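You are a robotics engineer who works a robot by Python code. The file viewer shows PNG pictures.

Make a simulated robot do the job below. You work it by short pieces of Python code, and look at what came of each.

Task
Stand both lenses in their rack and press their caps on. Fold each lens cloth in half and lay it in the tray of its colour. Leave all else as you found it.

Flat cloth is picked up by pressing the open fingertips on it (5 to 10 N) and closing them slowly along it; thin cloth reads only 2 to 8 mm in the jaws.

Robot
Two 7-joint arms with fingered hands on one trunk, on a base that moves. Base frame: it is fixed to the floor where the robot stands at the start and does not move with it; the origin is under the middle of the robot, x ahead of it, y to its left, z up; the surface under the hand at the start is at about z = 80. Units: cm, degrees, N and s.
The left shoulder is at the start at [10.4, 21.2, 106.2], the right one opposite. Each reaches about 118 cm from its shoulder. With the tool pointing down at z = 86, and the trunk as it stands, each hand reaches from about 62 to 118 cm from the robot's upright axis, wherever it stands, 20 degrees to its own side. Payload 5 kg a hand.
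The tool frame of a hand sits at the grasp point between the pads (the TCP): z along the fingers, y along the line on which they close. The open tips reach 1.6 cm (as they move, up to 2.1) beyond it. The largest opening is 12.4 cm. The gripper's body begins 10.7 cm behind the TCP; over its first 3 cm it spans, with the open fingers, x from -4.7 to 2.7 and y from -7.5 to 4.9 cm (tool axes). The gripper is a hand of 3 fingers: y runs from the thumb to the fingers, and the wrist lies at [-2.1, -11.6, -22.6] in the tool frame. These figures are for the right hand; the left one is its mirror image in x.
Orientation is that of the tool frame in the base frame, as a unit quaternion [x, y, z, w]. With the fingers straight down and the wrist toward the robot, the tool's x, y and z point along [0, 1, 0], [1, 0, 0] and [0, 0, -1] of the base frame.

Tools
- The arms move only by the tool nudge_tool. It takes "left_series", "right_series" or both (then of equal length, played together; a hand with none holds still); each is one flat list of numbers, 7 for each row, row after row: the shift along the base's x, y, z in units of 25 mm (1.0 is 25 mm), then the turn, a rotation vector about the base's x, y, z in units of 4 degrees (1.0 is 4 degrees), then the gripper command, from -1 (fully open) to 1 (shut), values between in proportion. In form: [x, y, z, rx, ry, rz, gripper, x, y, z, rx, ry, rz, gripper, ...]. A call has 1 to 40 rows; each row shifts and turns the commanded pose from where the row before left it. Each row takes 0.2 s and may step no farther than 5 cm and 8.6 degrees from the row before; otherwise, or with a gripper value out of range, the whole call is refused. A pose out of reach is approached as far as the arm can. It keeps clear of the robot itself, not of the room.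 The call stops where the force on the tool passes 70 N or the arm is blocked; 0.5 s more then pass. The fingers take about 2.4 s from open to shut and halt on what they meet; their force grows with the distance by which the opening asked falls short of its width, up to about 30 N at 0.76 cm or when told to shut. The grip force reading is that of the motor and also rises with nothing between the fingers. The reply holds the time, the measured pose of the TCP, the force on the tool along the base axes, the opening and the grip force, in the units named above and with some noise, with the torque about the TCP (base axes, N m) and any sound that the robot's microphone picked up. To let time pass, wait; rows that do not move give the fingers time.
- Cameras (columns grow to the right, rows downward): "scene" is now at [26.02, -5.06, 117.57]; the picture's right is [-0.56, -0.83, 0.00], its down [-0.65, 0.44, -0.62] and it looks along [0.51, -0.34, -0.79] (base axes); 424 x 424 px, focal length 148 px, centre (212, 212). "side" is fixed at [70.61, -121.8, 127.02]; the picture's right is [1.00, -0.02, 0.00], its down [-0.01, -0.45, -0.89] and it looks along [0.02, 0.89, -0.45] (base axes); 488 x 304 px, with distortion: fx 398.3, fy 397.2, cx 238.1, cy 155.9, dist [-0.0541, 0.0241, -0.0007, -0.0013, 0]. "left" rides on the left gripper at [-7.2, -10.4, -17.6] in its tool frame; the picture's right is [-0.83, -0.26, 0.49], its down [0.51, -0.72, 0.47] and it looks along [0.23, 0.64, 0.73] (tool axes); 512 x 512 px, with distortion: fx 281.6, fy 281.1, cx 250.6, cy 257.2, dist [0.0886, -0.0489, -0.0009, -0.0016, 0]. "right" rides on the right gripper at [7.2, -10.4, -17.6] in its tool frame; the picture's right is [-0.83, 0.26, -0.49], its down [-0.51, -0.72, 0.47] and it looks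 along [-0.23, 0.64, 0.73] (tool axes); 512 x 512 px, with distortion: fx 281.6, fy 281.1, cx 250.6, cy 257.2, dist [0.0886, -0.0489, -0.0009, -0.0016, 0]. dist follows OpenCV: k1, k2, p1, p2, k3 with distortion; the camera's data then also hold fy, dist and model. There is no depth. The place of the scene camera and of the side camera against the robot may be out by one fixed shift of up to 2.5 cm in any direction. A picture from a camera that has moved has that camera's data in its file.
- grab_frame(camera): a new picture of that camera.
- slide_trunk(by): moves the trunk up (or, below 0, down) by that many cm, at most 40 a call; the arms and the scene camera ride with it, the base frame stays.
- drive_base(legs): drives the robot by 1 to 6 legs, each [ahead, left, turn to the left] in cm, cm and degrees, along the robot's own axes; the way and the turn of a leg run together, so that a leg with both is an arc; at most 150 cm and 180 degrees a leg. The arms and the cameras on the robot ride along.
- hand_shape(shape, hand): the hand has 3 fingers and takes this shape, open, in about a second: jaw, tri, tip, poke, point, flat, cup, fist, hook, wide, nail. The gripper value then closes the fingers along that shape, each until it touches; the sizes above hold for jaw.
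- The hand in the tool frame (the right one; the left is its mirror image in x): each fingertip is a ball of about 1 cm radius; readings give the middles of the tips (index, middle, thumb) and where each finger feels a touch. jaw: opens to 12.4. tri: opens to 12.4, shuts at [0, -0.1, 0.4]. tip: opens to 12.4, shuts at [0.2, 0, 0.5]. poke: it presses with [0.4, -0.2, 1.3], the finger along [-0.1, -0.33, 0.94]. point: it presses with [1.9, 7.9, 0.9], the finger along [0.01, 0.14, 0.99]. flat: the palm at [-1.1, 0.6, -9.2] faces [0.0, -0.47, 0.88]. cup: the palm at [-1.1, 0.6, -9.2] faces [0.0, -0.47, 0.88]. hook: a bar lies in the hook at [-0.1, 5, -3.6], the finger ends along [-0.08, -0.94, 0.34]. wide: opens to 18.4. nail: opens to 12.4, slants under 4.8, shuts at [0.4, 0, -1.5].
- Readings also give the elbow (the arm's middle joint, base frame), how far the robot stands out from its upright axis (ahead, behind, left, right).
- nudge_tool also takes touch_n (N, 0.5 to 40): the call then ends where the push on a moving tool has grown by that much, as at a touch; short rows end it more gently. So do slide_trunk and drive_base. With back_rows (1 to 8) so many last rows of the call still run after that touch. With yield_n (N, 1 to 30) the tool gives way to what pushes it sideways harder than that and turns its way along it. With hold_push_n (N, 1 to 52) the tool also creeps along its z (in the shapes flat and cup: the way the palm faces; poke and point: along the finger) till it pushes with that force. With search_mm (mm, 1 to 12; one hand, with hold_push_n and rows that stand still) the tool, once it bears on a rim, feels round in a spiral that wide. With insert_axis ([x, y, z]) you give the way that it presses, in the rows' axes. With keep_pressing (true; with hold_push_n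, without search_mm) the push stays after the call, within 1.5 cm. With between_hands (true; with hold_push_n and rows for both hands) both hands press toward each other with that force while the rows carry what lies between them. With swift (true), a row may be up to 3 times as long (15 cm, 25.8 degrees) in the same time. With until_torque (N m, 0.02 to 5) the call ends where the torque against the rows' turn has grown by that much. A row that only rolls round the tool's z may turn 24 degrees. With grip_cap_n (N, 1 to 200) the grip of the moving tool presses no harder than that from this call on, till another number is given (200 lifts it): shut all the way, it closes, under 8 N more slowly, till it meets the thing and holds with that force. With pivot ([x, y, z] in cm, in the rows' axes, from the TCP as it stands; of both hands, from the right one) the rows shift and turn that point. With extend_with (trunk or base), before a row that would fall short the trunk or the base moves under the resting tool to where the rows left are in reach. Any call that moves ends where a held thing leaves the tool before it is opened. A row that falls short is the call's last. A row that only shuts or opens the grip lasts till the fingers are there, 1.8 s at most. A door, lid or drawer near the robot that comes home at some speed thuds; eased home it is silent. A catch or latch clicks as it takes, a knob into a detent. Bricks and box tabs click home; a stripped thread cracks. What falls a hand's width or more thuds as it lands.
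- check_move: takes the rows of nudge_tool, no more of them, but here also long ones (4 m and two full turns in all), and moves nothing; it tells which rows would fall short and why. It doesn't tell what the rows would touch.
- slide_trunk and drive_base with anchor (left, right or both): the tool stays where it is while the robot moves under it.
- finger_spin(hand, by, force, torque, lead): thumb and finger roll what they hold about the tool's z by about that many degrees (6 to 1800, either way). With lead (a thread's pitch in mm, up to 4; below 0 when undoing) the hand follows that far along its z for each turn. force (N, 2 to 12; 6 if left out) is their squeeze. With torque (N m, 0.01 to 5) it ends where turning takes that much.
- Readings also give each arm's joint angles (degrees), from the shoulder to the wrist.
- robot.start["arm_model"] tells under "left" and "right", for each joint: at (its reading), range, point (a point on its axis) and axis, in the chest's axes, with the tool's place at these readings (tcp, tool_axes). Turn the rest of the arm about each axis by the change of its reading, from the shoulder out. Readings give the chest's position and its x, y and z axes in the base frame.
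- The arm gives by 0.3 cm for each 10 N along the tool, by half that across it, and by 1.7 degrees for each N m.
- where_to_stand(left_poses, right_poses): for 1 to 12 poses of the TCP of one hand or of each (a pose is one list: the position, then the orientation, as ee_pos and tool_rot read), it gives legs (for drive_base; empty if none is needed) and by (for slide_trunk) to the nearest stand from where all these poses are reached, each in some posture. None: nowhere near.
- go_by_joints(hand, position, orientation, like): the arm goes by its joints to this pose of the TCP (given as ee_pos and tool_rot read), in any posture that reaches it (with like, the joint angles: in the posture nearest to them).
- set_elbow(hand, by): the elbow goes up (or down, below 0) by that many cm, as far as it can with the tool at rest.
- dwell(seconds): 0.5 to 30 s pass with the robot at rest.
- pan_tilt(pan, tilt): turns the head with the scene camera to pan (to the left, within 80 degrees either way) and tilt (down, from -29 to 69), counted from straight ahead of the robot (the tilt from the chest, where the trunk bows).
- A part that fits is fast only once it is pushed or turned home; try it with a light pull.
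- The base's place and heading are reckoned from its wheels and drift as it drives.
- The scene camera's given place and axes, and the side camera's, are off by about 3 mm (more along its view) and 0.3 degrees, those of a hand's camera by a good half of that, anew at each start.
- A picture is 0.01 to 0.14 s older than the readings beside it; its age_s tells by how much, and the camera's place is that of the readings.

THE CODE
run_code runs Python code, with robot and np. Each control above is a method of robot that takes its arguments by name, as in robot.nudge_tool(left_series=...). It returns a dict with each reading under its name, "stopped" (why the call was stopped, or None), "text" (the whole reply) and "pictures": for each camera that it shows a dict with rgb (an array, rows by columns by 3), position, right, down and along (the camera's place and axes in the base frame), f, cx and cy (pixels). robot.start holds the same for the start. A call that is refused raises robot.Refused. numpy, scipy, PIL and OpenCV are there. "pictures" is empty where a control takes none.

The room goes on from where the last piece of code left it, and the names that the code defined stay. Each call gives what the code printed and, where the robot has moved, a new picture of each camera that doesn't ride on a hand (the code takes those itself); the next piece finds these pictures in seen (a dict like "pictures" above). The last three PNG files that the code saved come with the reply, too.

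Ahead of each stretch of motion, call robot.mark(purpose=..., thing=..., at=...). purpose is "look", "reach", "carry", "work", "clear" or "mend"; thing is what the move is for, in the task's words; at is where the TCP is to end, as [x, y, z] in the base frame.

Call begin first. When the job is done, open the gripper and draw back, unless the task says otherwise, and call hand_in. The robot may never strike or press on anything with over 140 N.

Request:
begin()

```text
The code runs in /workdir/runs/start0.
clock: 0.0
left_ee_pos: [60.02, -2.84, 102.31]
left_tool_rot: [0.708, 0.707, -0.001, 0.0]
left_force: [0.6, -1.0, -0.8]
left_wrist_torque: [-0.01, -0.03, -0.01]
left_gripper_width: 12.37
left_finger_force: 0.0
left_shape: jaw
left_fingertips: [[-0.88, 7.1, 0.38], [1.56, 7.2, 0.53], [-0.03, -7.24, 0.22]]
left_joint angles: [127.3, 26.4, -62.7, 126.8, 66.8, -115.2, 87.1]
left_elbow: [54.74, 39.63, 107.74]
right_ee_pos: [51.01, -63.17, 100.27]
right_tool_rot: [0.708, 0.707, 0.0, 0.0]
right_force: [-0.5, 0.8, 0.4]
right_wrist_torque: [-0.02, -0.02, 0.01]
right_gripper_width: 12.35
right_finger_force: 0.2
right_shape: jaw
right_fingertips: [[0.87, 7.08, 0.38], [-1.58, 7.22, 0.45], [-0.05, -7.13, 0.17]]
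right_joint angles: [50.8, 146.7, -44.7, 115.2, -10.3, 25.3, 136.0]
right_elbow: [3.8, -49.6, 144.28]
trunk travel left (down, up): [-25.0, 31.3]
robot x, y, heading: [-0.11, -0.33, 0.3]
stands out: [69.6, 30.0, 48.3, 73.1]
chest position: [8.8, 0.06, 107.37]
chest axes: [[0.7945, 0.0, -0.6072], [0.0, 1.0, 0.0], [0.6072, 0.0, 0.7945]]
head pan, tilt: [-34.0, 52.0]
at 0 s; pictures: scene, side
```

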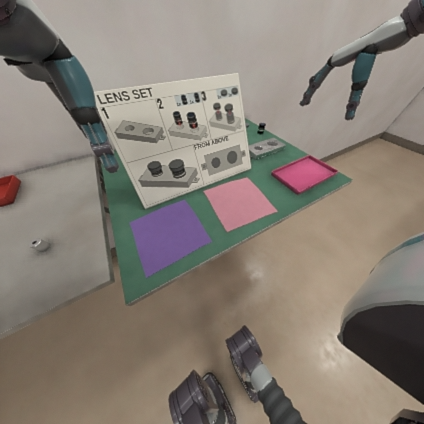

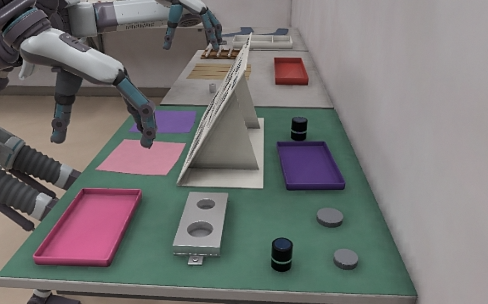

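```python
import numpy as np, cv2, os
from PIL import Image
print(os.getcwd())
S=robot.start
print(S.keys())
for k,v in S['pictures'].items():
    print(k,{kk:(vv if kk!='rgb' else vv.shape) for kk,vv in v.items()})
def save(p,name,scale=3,crop=None):
    im=p['rgb'] if isinstance(p,dict) else p
    if crop: im=im[crop[1]:crop[3],crop[0]:crop[2]]
    im=cv2.resize(im,None,fx=scale,fy=scale,interpolation=cv2.INTER_CUBIC)
    Image.fromarray(im).save(name)
save(S['pictures']['scene'],'scene0.png',5,(80,60,360,310))
save(S['pictures']['side'],'side0.png',3)
print(S['arm_model'])
```

```text
/workdir/runs/start0
dict_keys(['stopped', 'text', 'clock', 'left_ee_pos', 'left_tool_rot', 'left_force', 'left_wrist_torque', 'left_gripper_width', 'left_finger_force', 'left_shape', 'left_fingertips', 'left_joint angles', 'left_elbow', 'right_ee_pos', 'right_tool_rot', 'right_force', 'right_wrist_torque', 'right_gripper_width', 'right_finger_force', 'right_shape', 'right_fingertips', 'right_joint angles', 'right_elbow', 'trunk travel left (down, up)', 'robot x, y, heading', 'stands out', 'chest position', 'chest axes', 'head pan, tilt', 'pictures', 'arm_model'])
scene {'position': array([ 26.02,  -5.06, 117.57]), 'right': array([-0.5596, -0.8287,  0.    ]), 'down': array([-0.6527,  0.4407, -0.6162]), 'along': array([ 0.5107, -0.3449, -0.7876]), 'f': 147.9, 'cx': 212.0, 'cy': 212.0, 'age_s': 0.03, 'rgb': (424, 424, 3)}
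right {'position': array([ 40.48, -56.08, 118.09]), 'right': array([ 0.2612, -0.8304,  0.4922]), 'down': array([-0.7213, -0.5067, -0.4721]), 'along': array([ 0.6414, -0.2317, -0.7313]), 'f': 281.6, 'cx': 250.6, 'cy': 257.2, 'fy': 281.1, 'dist': array([ 0.0886, -0.0489, -0.0009, -0.0016,  0.    ]), 'model': 'radial', 'age_s': 0.03, 'rgb': (512, 512, 3)}
left {'position': array([ 49.71, -10.1 , 119.97]), 'right': array([-0.2621, -0.8298, -0.4927]), 'down': array([-0.7221,  0.5073, -0.4703]), 'along': array([ 0.6402,  0.2325, -0.7322]), 'f': 281.6, 'cx': 250.6, 'cy': 257.2, 'fy': 281.1, 'dist': array([ 0.0886, -0.0489, -0.0009, -0.0016,  0.    ]), 'model': 'radial', 'age_s': 0.037, 'rgb': (512, 512, 3)}
side {'position': array([  70.61, -121.8 ,  127.02]), 'right': array([ 0.9998, -0.0199,  0.    ]), 'down': array([-0.009 , -0.4508, -0.8926]), 'along': array([ 0.0178,  0.8924, -0.4509]), 'f': 398.3, 'cx': 238.1, 'cy': 155.9, 'fy': 397.2, 'dist': array([-0.0541,  0.0241, -0.0007, -0.0013,  0.    ]), 'model': 'radial', 'age_s': 0.093, 'rgb': (304, 488, 3)}
{'left': {'at': [127.28, 26.43, -62.72, 126.79, 66.79, -115.17, 87.07], 'range': [[-66.0, 170.0], [-23.0, 147.0], [-147.0, 147.0], [2.0, 144.0], [-164.0, 164.0], [-115.0, 115.0], [-172.0, 172.0]], 'point': [[2.0, 12.79, 0.0], [2.0, 21.17, 0.0], [12.23, 27.56, 7.78], [36.22, 39.6, 28.12], [32.74, 26.4, 33.23], [20.82, -0.74, 38.01], [26.11, -0.74, 36.53]], 'axis': [[0.0, -1.0, 0.0], [-0.6057, 0.0, 0.7957], [-0.7125, -0.445, -0.5424], [0.7007, -0.4105, -0.5836], [0.397, 0.9039, -0.1591], [-0.2688, -0.0513, -0.9618], [-0.9631, -0.0001, 0.2691]], 'slides': [False, False, False, False, False, False, False], 'tcp': [43.71, -2.88, 27.12], 'tool_axes': [[-0.0001, 1.0, -0.0001], [0.7946, 0.0002, 0.6072], [0.6072, 0.0, -0.7946]]}, 'right':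 {'at': [50.81, 146.68, -44.67, 115.25, -10.32, 25.28, 135.95], 'range': [[-66.0, 170.0], [-23.0, 147.0], [-147.0, 147.0], [2.0, 144.0], [-164.0, 164.0], [-115.0, 115.0], [-172.0, 172.0]], 'point': [[2.0, -12.8, 0.0], [2.0, -21.17, 0.0], [-7.3, -29.06, 7.58], [-26.29, -49.57, 26.36], [-13.78, -56.45, 29.29], [14.85, -65.37, 30.87], [20.15, -65.37, 29.39]], 'axis': [[0.0, -1.0, 0.0], [-0.6319, 0.0, -0.775], [-0.6476, -0.5494, 0.528], [0.1415, 0.5942, 0.7918], [0.9534, -0.297, 0.0525], [0.187, 0.7185, 0.6699], [0.9632, 0.0, -0.2688]], 'slides': [False, False, False, False, False, False, False], 'tcp': [37.75, -63.23, 19.99], 'tool_axes': [[0.0001, 1.0, 0.0003], [0.7943, -0.0003, 0.6075], [0.6075, 0.0002, -0.7943]]}}
at 0 s; pictures: scene0.png, side0.png
```

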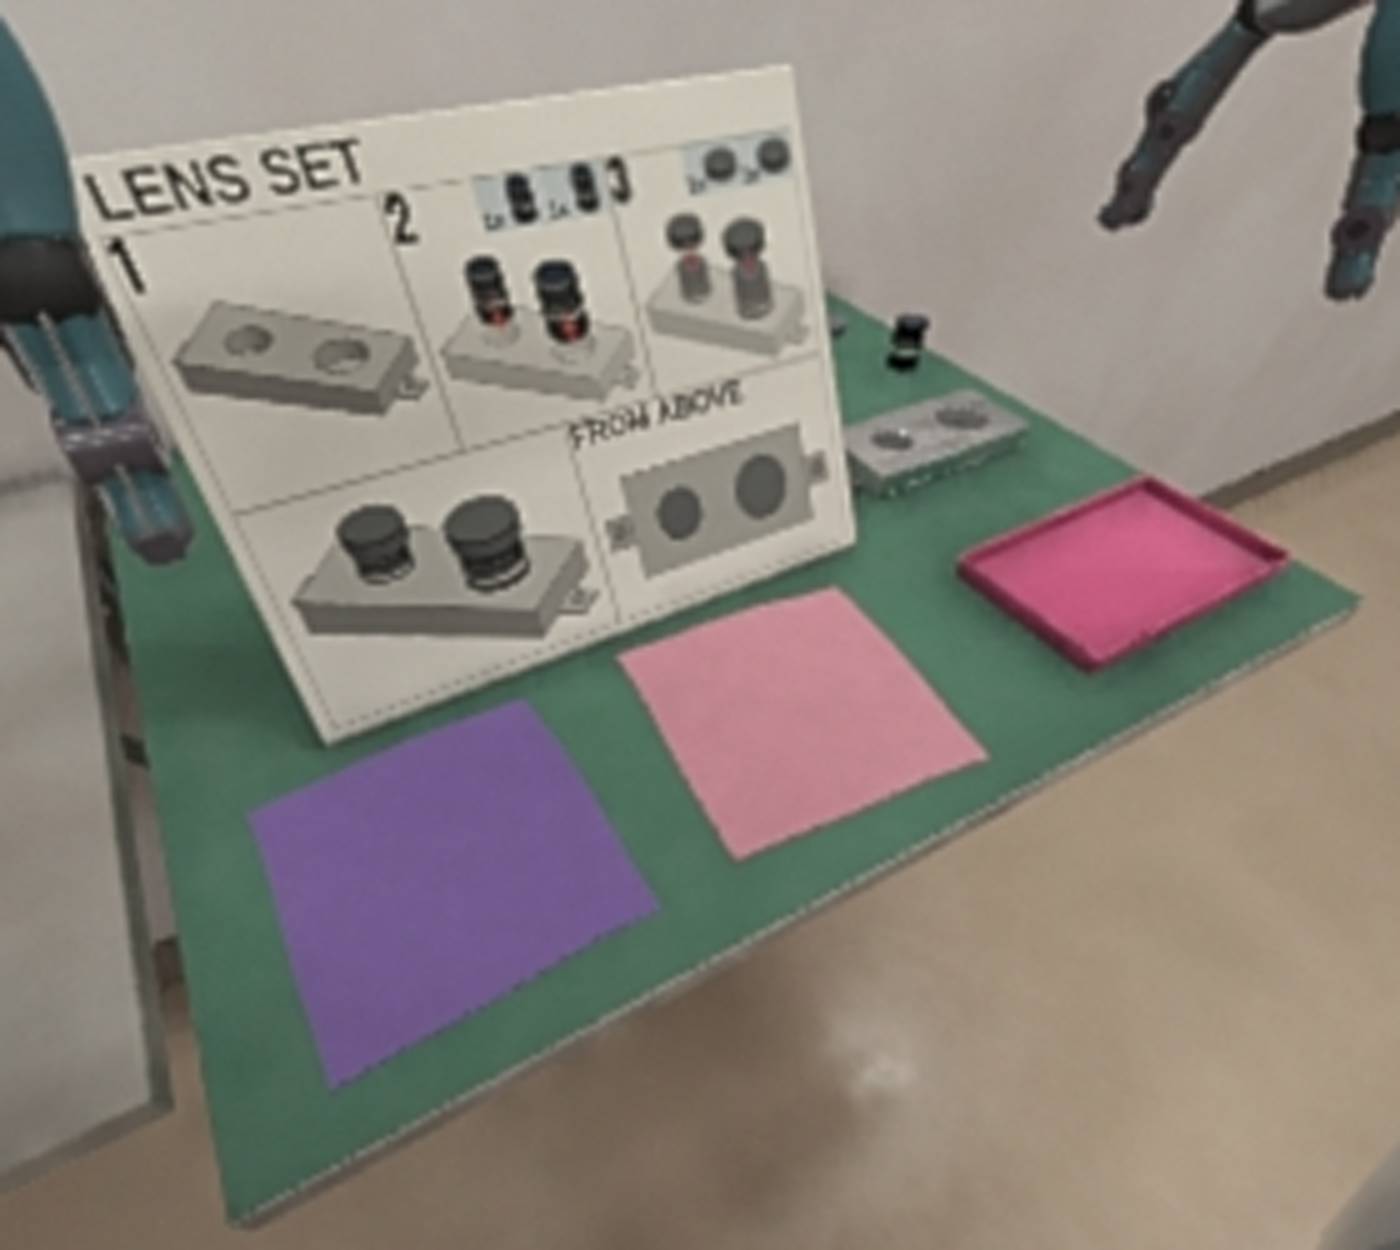

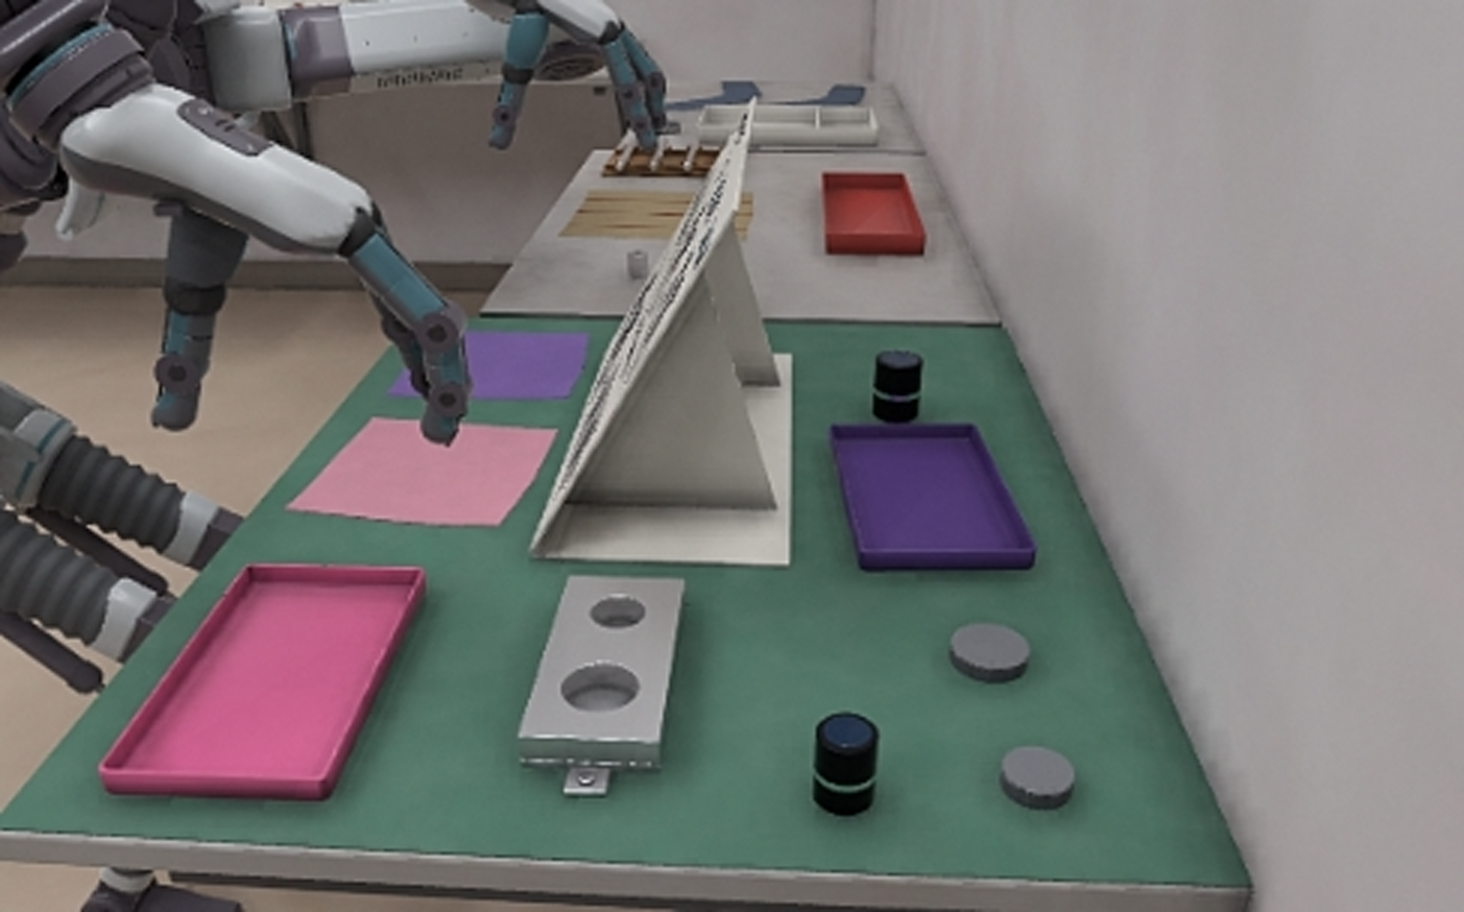

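```python
save(S['pictures']['left'],'l0.png',2)
save(S['pictures']['right'],'r0.png',2)
```

```text
at 0 s; pictures: l0.png, r0.png
```

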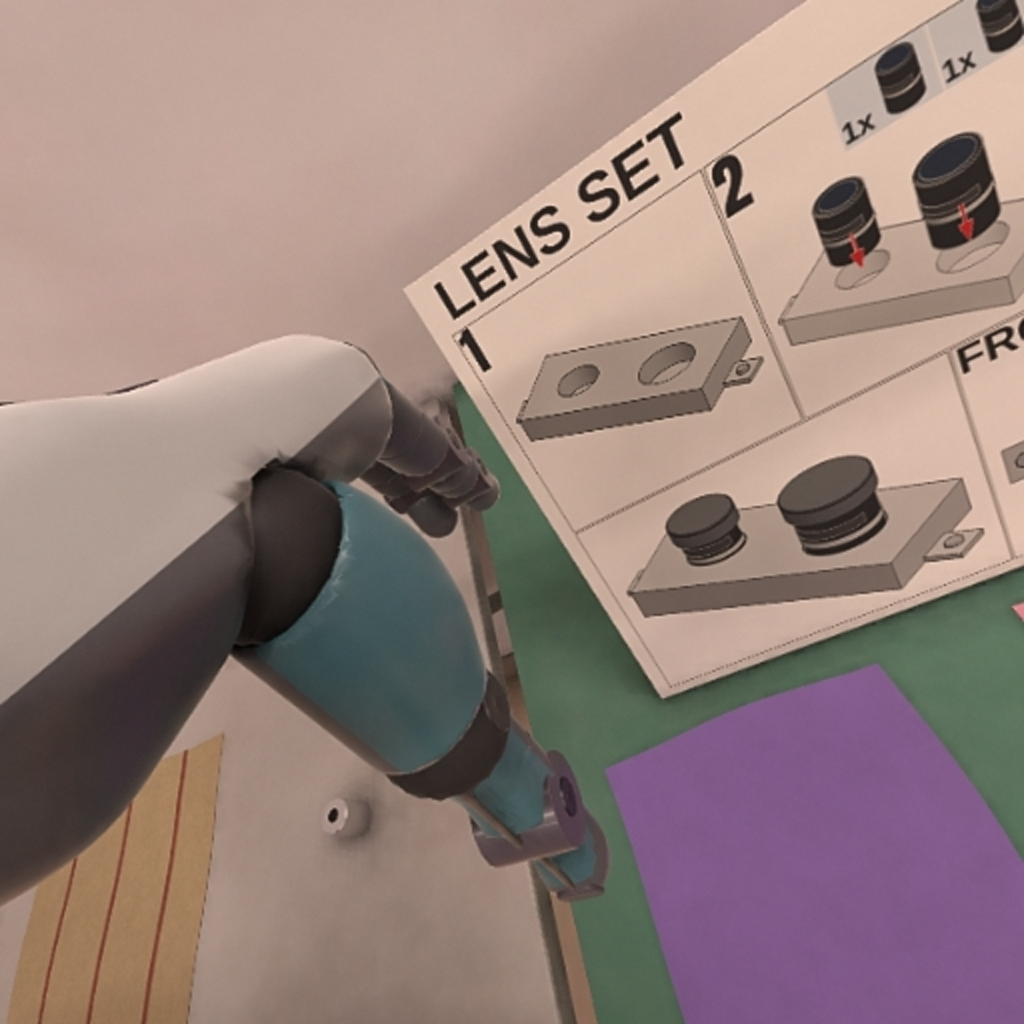

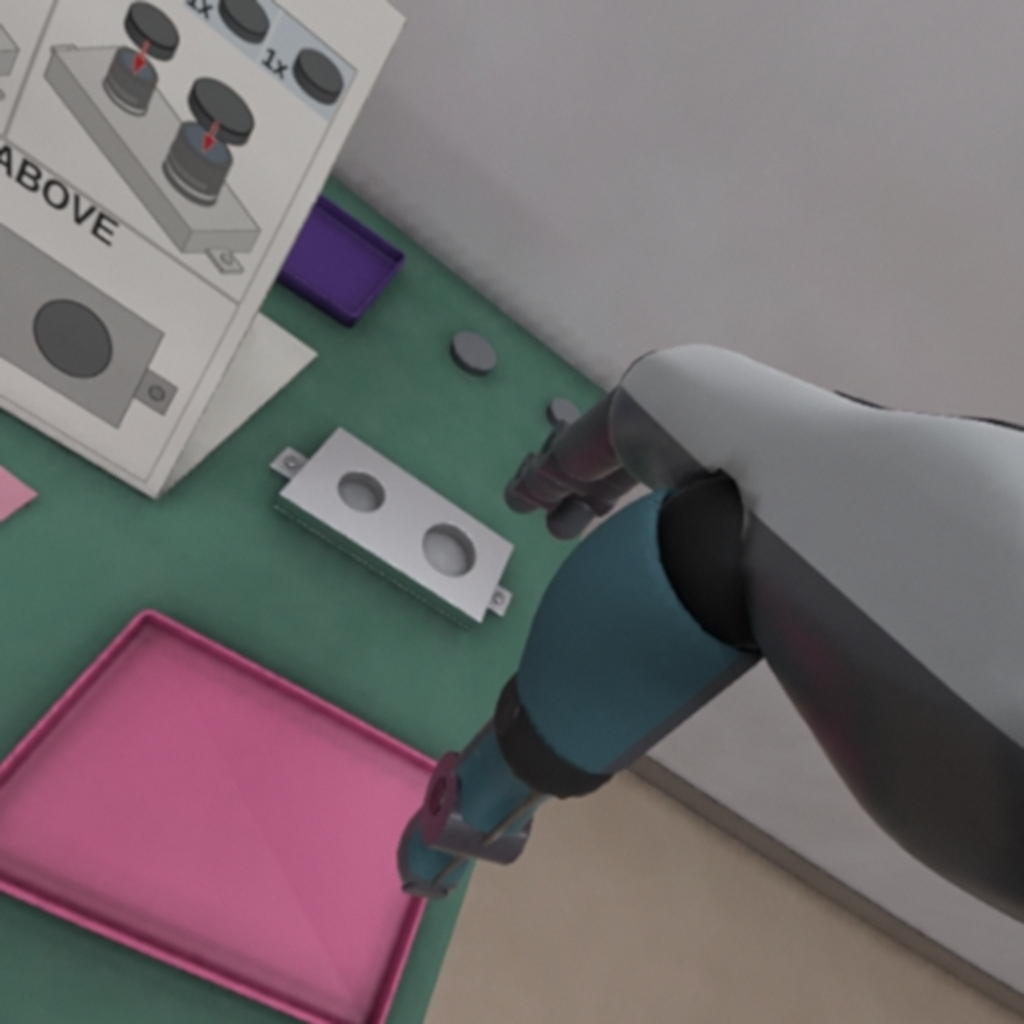

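```python
from scipy.spatial.transform import Rotation as Rot
np.set_printoptions(precision=2,suppress=True,linewidth=150)
def Kd(p):
    K=np.array([[p['f'],0,p['cx']],[0,p.get('fy',p['f']),p['cy']],[0,0,1.]])
    return K,np.array(p.get('dist',np.zeros(5)),float)
def Rc(p): return np.array([p['right'],p['down'],p['along']],float)
def ray(p,uv):
    K,d=Kd(p)
    n=cv2.undistortPointsIter(np.array([[uv]],float),K,d,None,None,(3,50,1e-9))[0,0]
    v=Rc(p).T@np.array([n[0],n[1],1.]); return np.array(p['position'],float),v/np.linalg.norm(v)
def onz(p,uv,z):
    o,v=ray(p,uv); return o+v*(z-o[2])/v[2]
def proj(p,X):
    K,d=Kd(p); X=np.atleast_2d(np.array(X,float))
    c=(X-np.array(p['position']))@Rc(p).T
    uv,_=cv2.projectPoints(c,np.zeros(3),np.zeros(3),K,d); return uv[:,0]
def tri(*obs):
    A=np.zeros((3,3));b=np.zeros(3);rs=[]
    for p,uv in obs:
        o,v=ray(p,uv);M=np.eye(3)-np.outer(v,v);A+=M;b+=M@o;rs.append((o,M))
    X=np.linalg.solve(A,b); return X,np.array([np.linalg.norm(M@(X-o)) for o,M in rs])
P=S['pictures'];sc,sd,L0,R0=P['scene'],P['side'],P['left'],P['right']
def u(x,y,s,ox=0,oy=0): return ((x+.5)/s-.5+ox,(y+.5)/s-.5+oy)
usc=lambda x,y:u(x,y,5,80,60); usd=lambda x,y:u(x,y,3); uh=lambda x,y:u(x,y,2)
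print('board low right',tri((sc,usc(857,545)),(sd,usd(531,556)),(R0,uh(157,498))))
print('board low right',tri((sc,usc(857,545)),(R0,uh(157,498))))
print('board top right',tri((sc,usc(792,65)),(R0,uh(405,18))), tri((sc,usc(792,65)),(R0,uh(405,18)),(sd,usd(738,210))))
print('board low left',tri((sc,usc(328,745)),(L0,uh(667,698))))
print('board top left',tri((sc,usc(72,158)),(L0,uh(404,289))),tri((sd,usd(754,98)),(L0,uh(404,289))))
print('pink far right',tri((sc,usc(837,586)),(R0,uh(38,494))),tri((sc,usc(837,586)),(R0,uh(38,494)),(sd,usd(500,524))))
print('purple far left',tri((sc,usc(247,817)),(L0,uh(607,770))),tri((sc,usc(247,817)),(L0,uh(607,770)),(sd,usd(590,333))))
print('purple far right',tri((sc,usc(527,698)),(L0,uh(878,664))),tri((sc,usc(527,698)),(L0,uh(878,664)),(sd,usd(571,398))))
print('hole small',tri((sc,usc(891,438)),(R0,uh(361,491))),tri((sd,usd(617,611)),(R0,uh(361,491))))
print('hole big',tri((sc,usc(961,418)),(R0,uh(449,549))),tri((sd,usd(600,686)),(R0,uh(449,549))))
print('cap big',tri((sd,usd(990,645)),(R0,uh(474,351))))
print('cap small',tri((sd,usd(1038,767)),(R0,uh(564,412))))
print('lens small top',tri((sd,usd(847,731)),(sc,usc(911,320))))
```

```text
board low right (array([ 58.69, -46.06,  81.7 ]), array([0.12, 0.14, 0.05]))
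board low right (array([ 58.81, -46.06,  81.64]), array([0.04, 0.04]))
board top right (array([ 73.35, -46.99, 107.49]), array([0.55, 0.55])) (array([ 73.46, -46.99, 107.52]), array([0.49, 0.61, 0.13]))
board low left (array([62.12, -4.24, 81.68]), array([0.08, 0.08]))
board top left (array([ 72.71,  -6.21, 108.83]), array([0.28, 0.28])) (array([ 76.54,  -5.29, 107.42]), array([0.21, 0.21]))
pink far right (array([ 55.85, -41.34,  81.54]), array([0.14, 0.14])) (array([ 55.73, -41.32,  81.68]), array([0.19, 0.14, 0.12]))
purple far left (array([59.85,  1.51, 81.19]), array([0.11, 0.11])) (array([59.56,  1.4 , 81.57]), array([0.15, 0.21, 0.16]))
purple far right (array([ 58.93, -16.15,  81.52]), array([0.29, 0.29])) (array([ 58.93, -16.17,  81.45]), array([0.28, 0.31, 0.07]))
hole small (array([ 65.71, -56.16,  84.12]), array([0.41, 0.41])) (array([ 65.54, -56.28,  83.58]), array([0.06, 0.06]))
hole big (array([ 64.84, -63.82,  84.22]), array([0.23, 0.23])) (array([ 64.99, -64.06,  83.45]), array([0.12, 0.12]))
cap big (array([ 89.59, -58.65,  81.97]), array([0.15, 0.15]))
cap small (array([ 89.77, -70.24,  81.84]), array([0.08, 0.08]))
lens small top (array([ 78.93, -71.44,  86.05]), array([0.38, 0.38]))
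at 0 s; pictures: none, as the robot has not moved
```

```python
import time
def grab(cam,n=6):
    ps=[robot.grab_frame(camera=cam) for i in range(n)]
    qs=[p['pictures'][cam] for p in ps]
    q=dict(qs[-1]); q['rgb']=np.clip(np.mean([x['rgb'].astype(float) for x in qs],0)+.5,0,255).astype(np.uint8)
    for k in ('position','right','down','along'): q[k]=np.mean([x[k] for x in qs],0)
    q['reading']=ps[-1]
    return q
t=time.time()
A0={c:grab(c) for c in ('scene','side','left','right')}
print(time.time()-t, A0['side']['reading']['text'])
for c in A0: print(c,A0[c]['position'],A0[c]['along'])
save(A0['side'],'a.png',7,(160,170,380,290))
save(A0['right'],'b.png',7,(120,140,310,330))
save(A0['side'],'c.png',8,(240,95,370,200))
```

```text
11.457714080810547 taken
scene [ 26.02  -5.06 117.57] [ 0.51 -0.34 -0.79]
side [  70.61 -121.8   127.02] [ 0.02  0.89 -0.45]
left [ 49.71 -10.1  119.97] [ 0.64  0.23 -0.73]
right [ 40.48 -56.08 118.09] [ 0.64 -0.23 -0.73]
at 0 s; pictures: a.png, b.png, c.png
```

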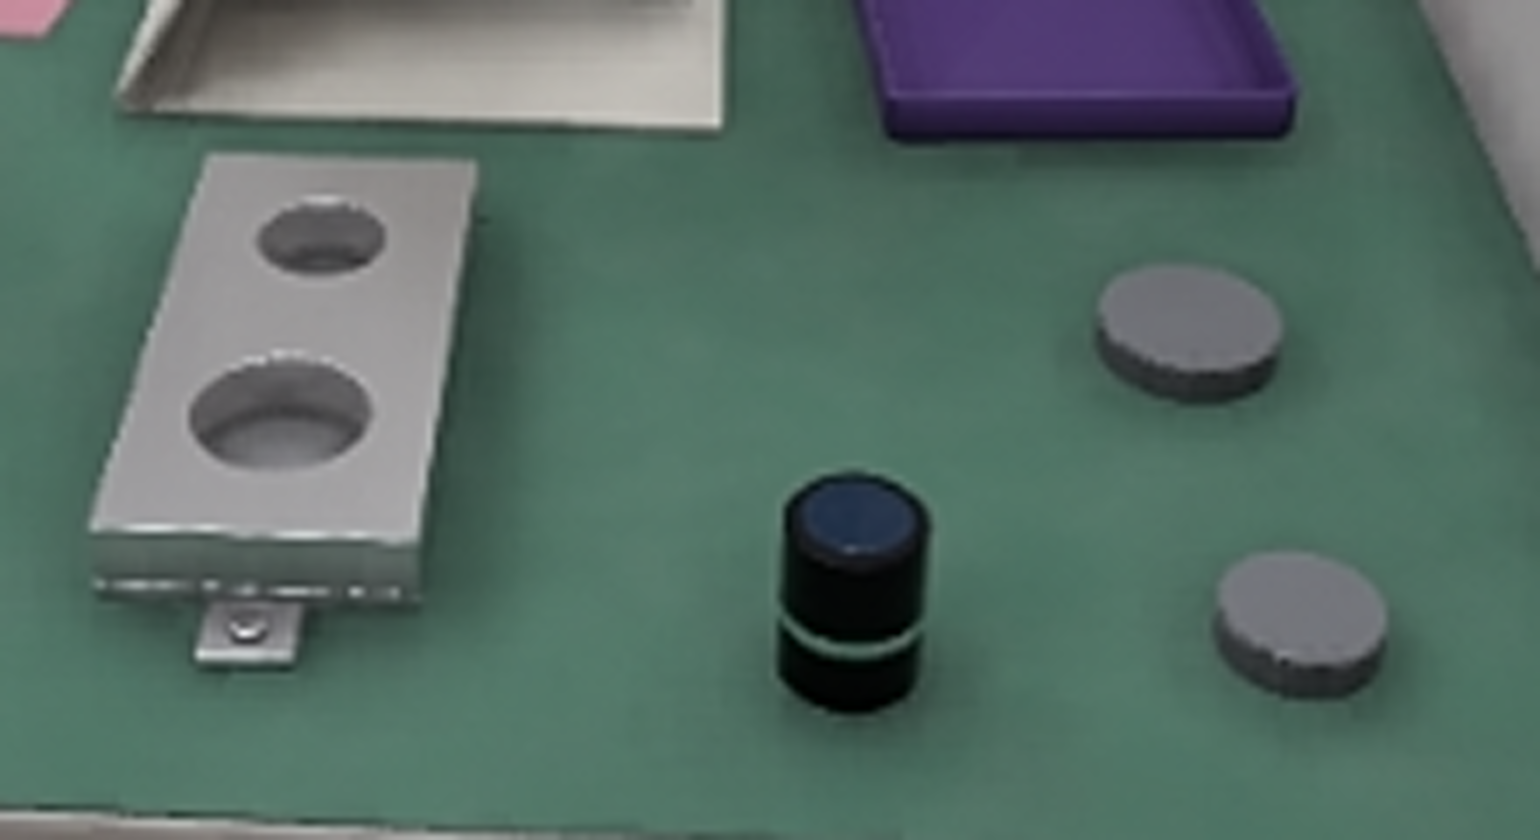

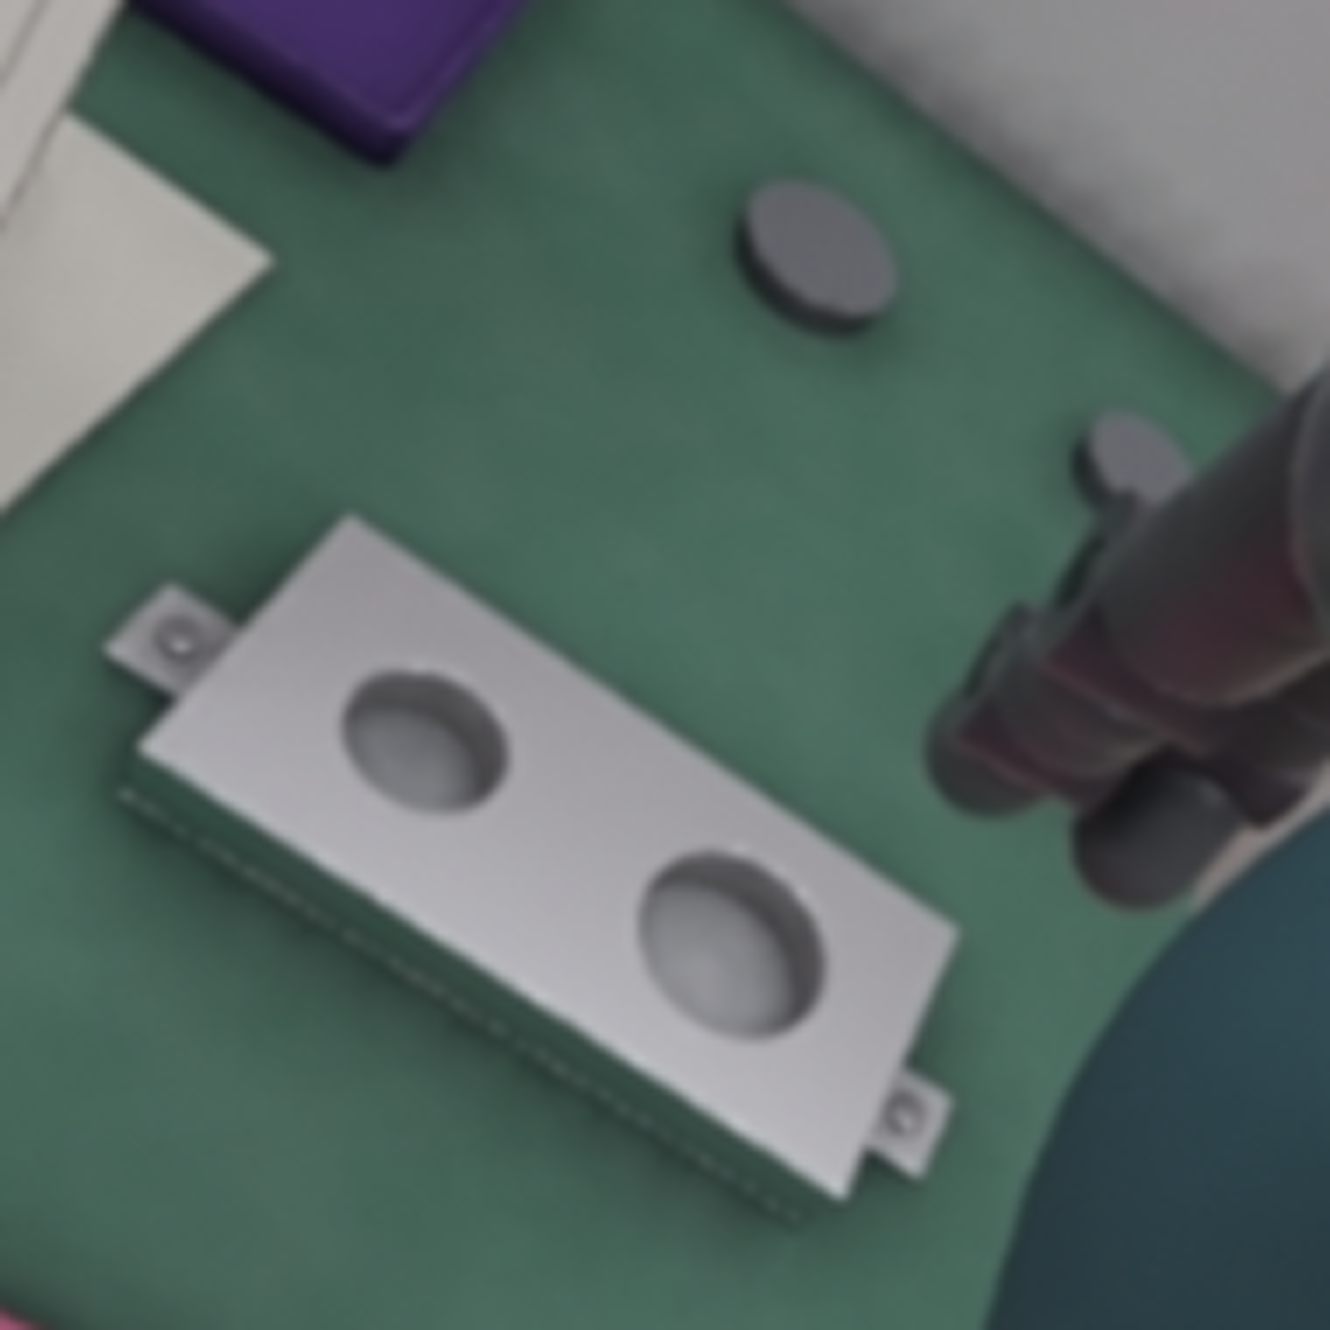

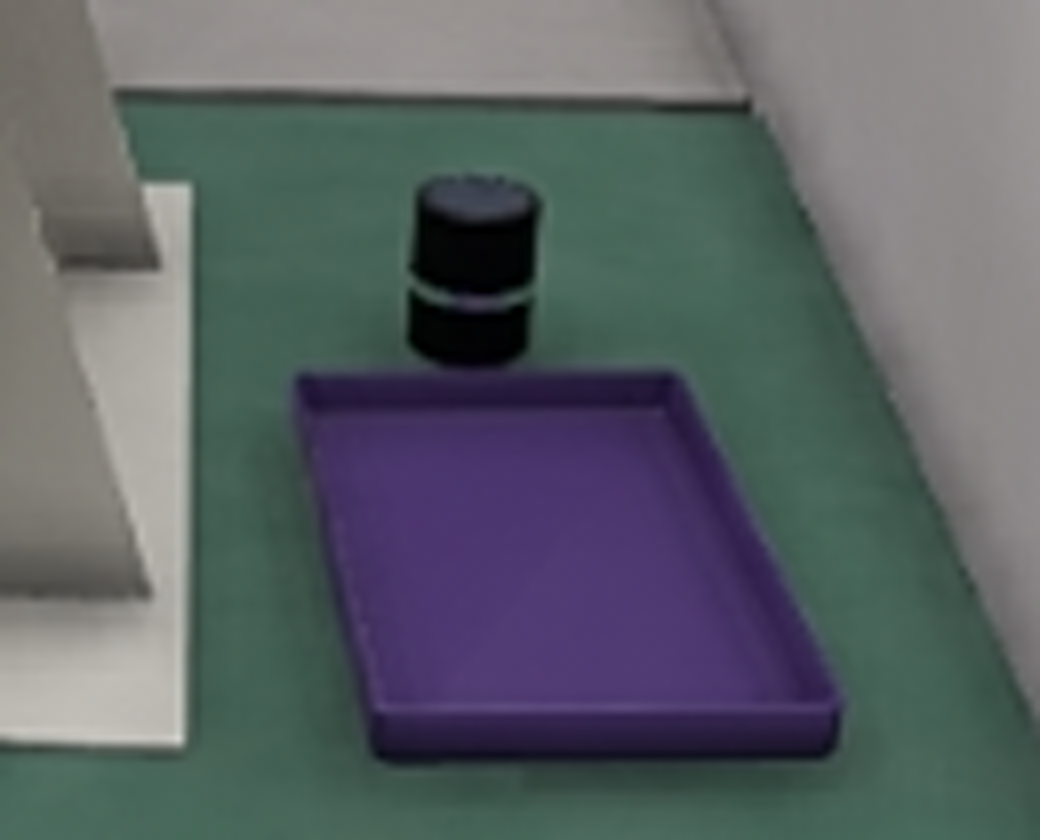

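```python
save(A0['scene'],'a.png',10,(120,165,290,290))
save(A0['scene'],'b.png',11,(230,110,360,205))
save(A0['side'],'c.png',7,(0,95,210,290))
```

```text
at 0 s; pictures: a.png, b.png, c.png
```

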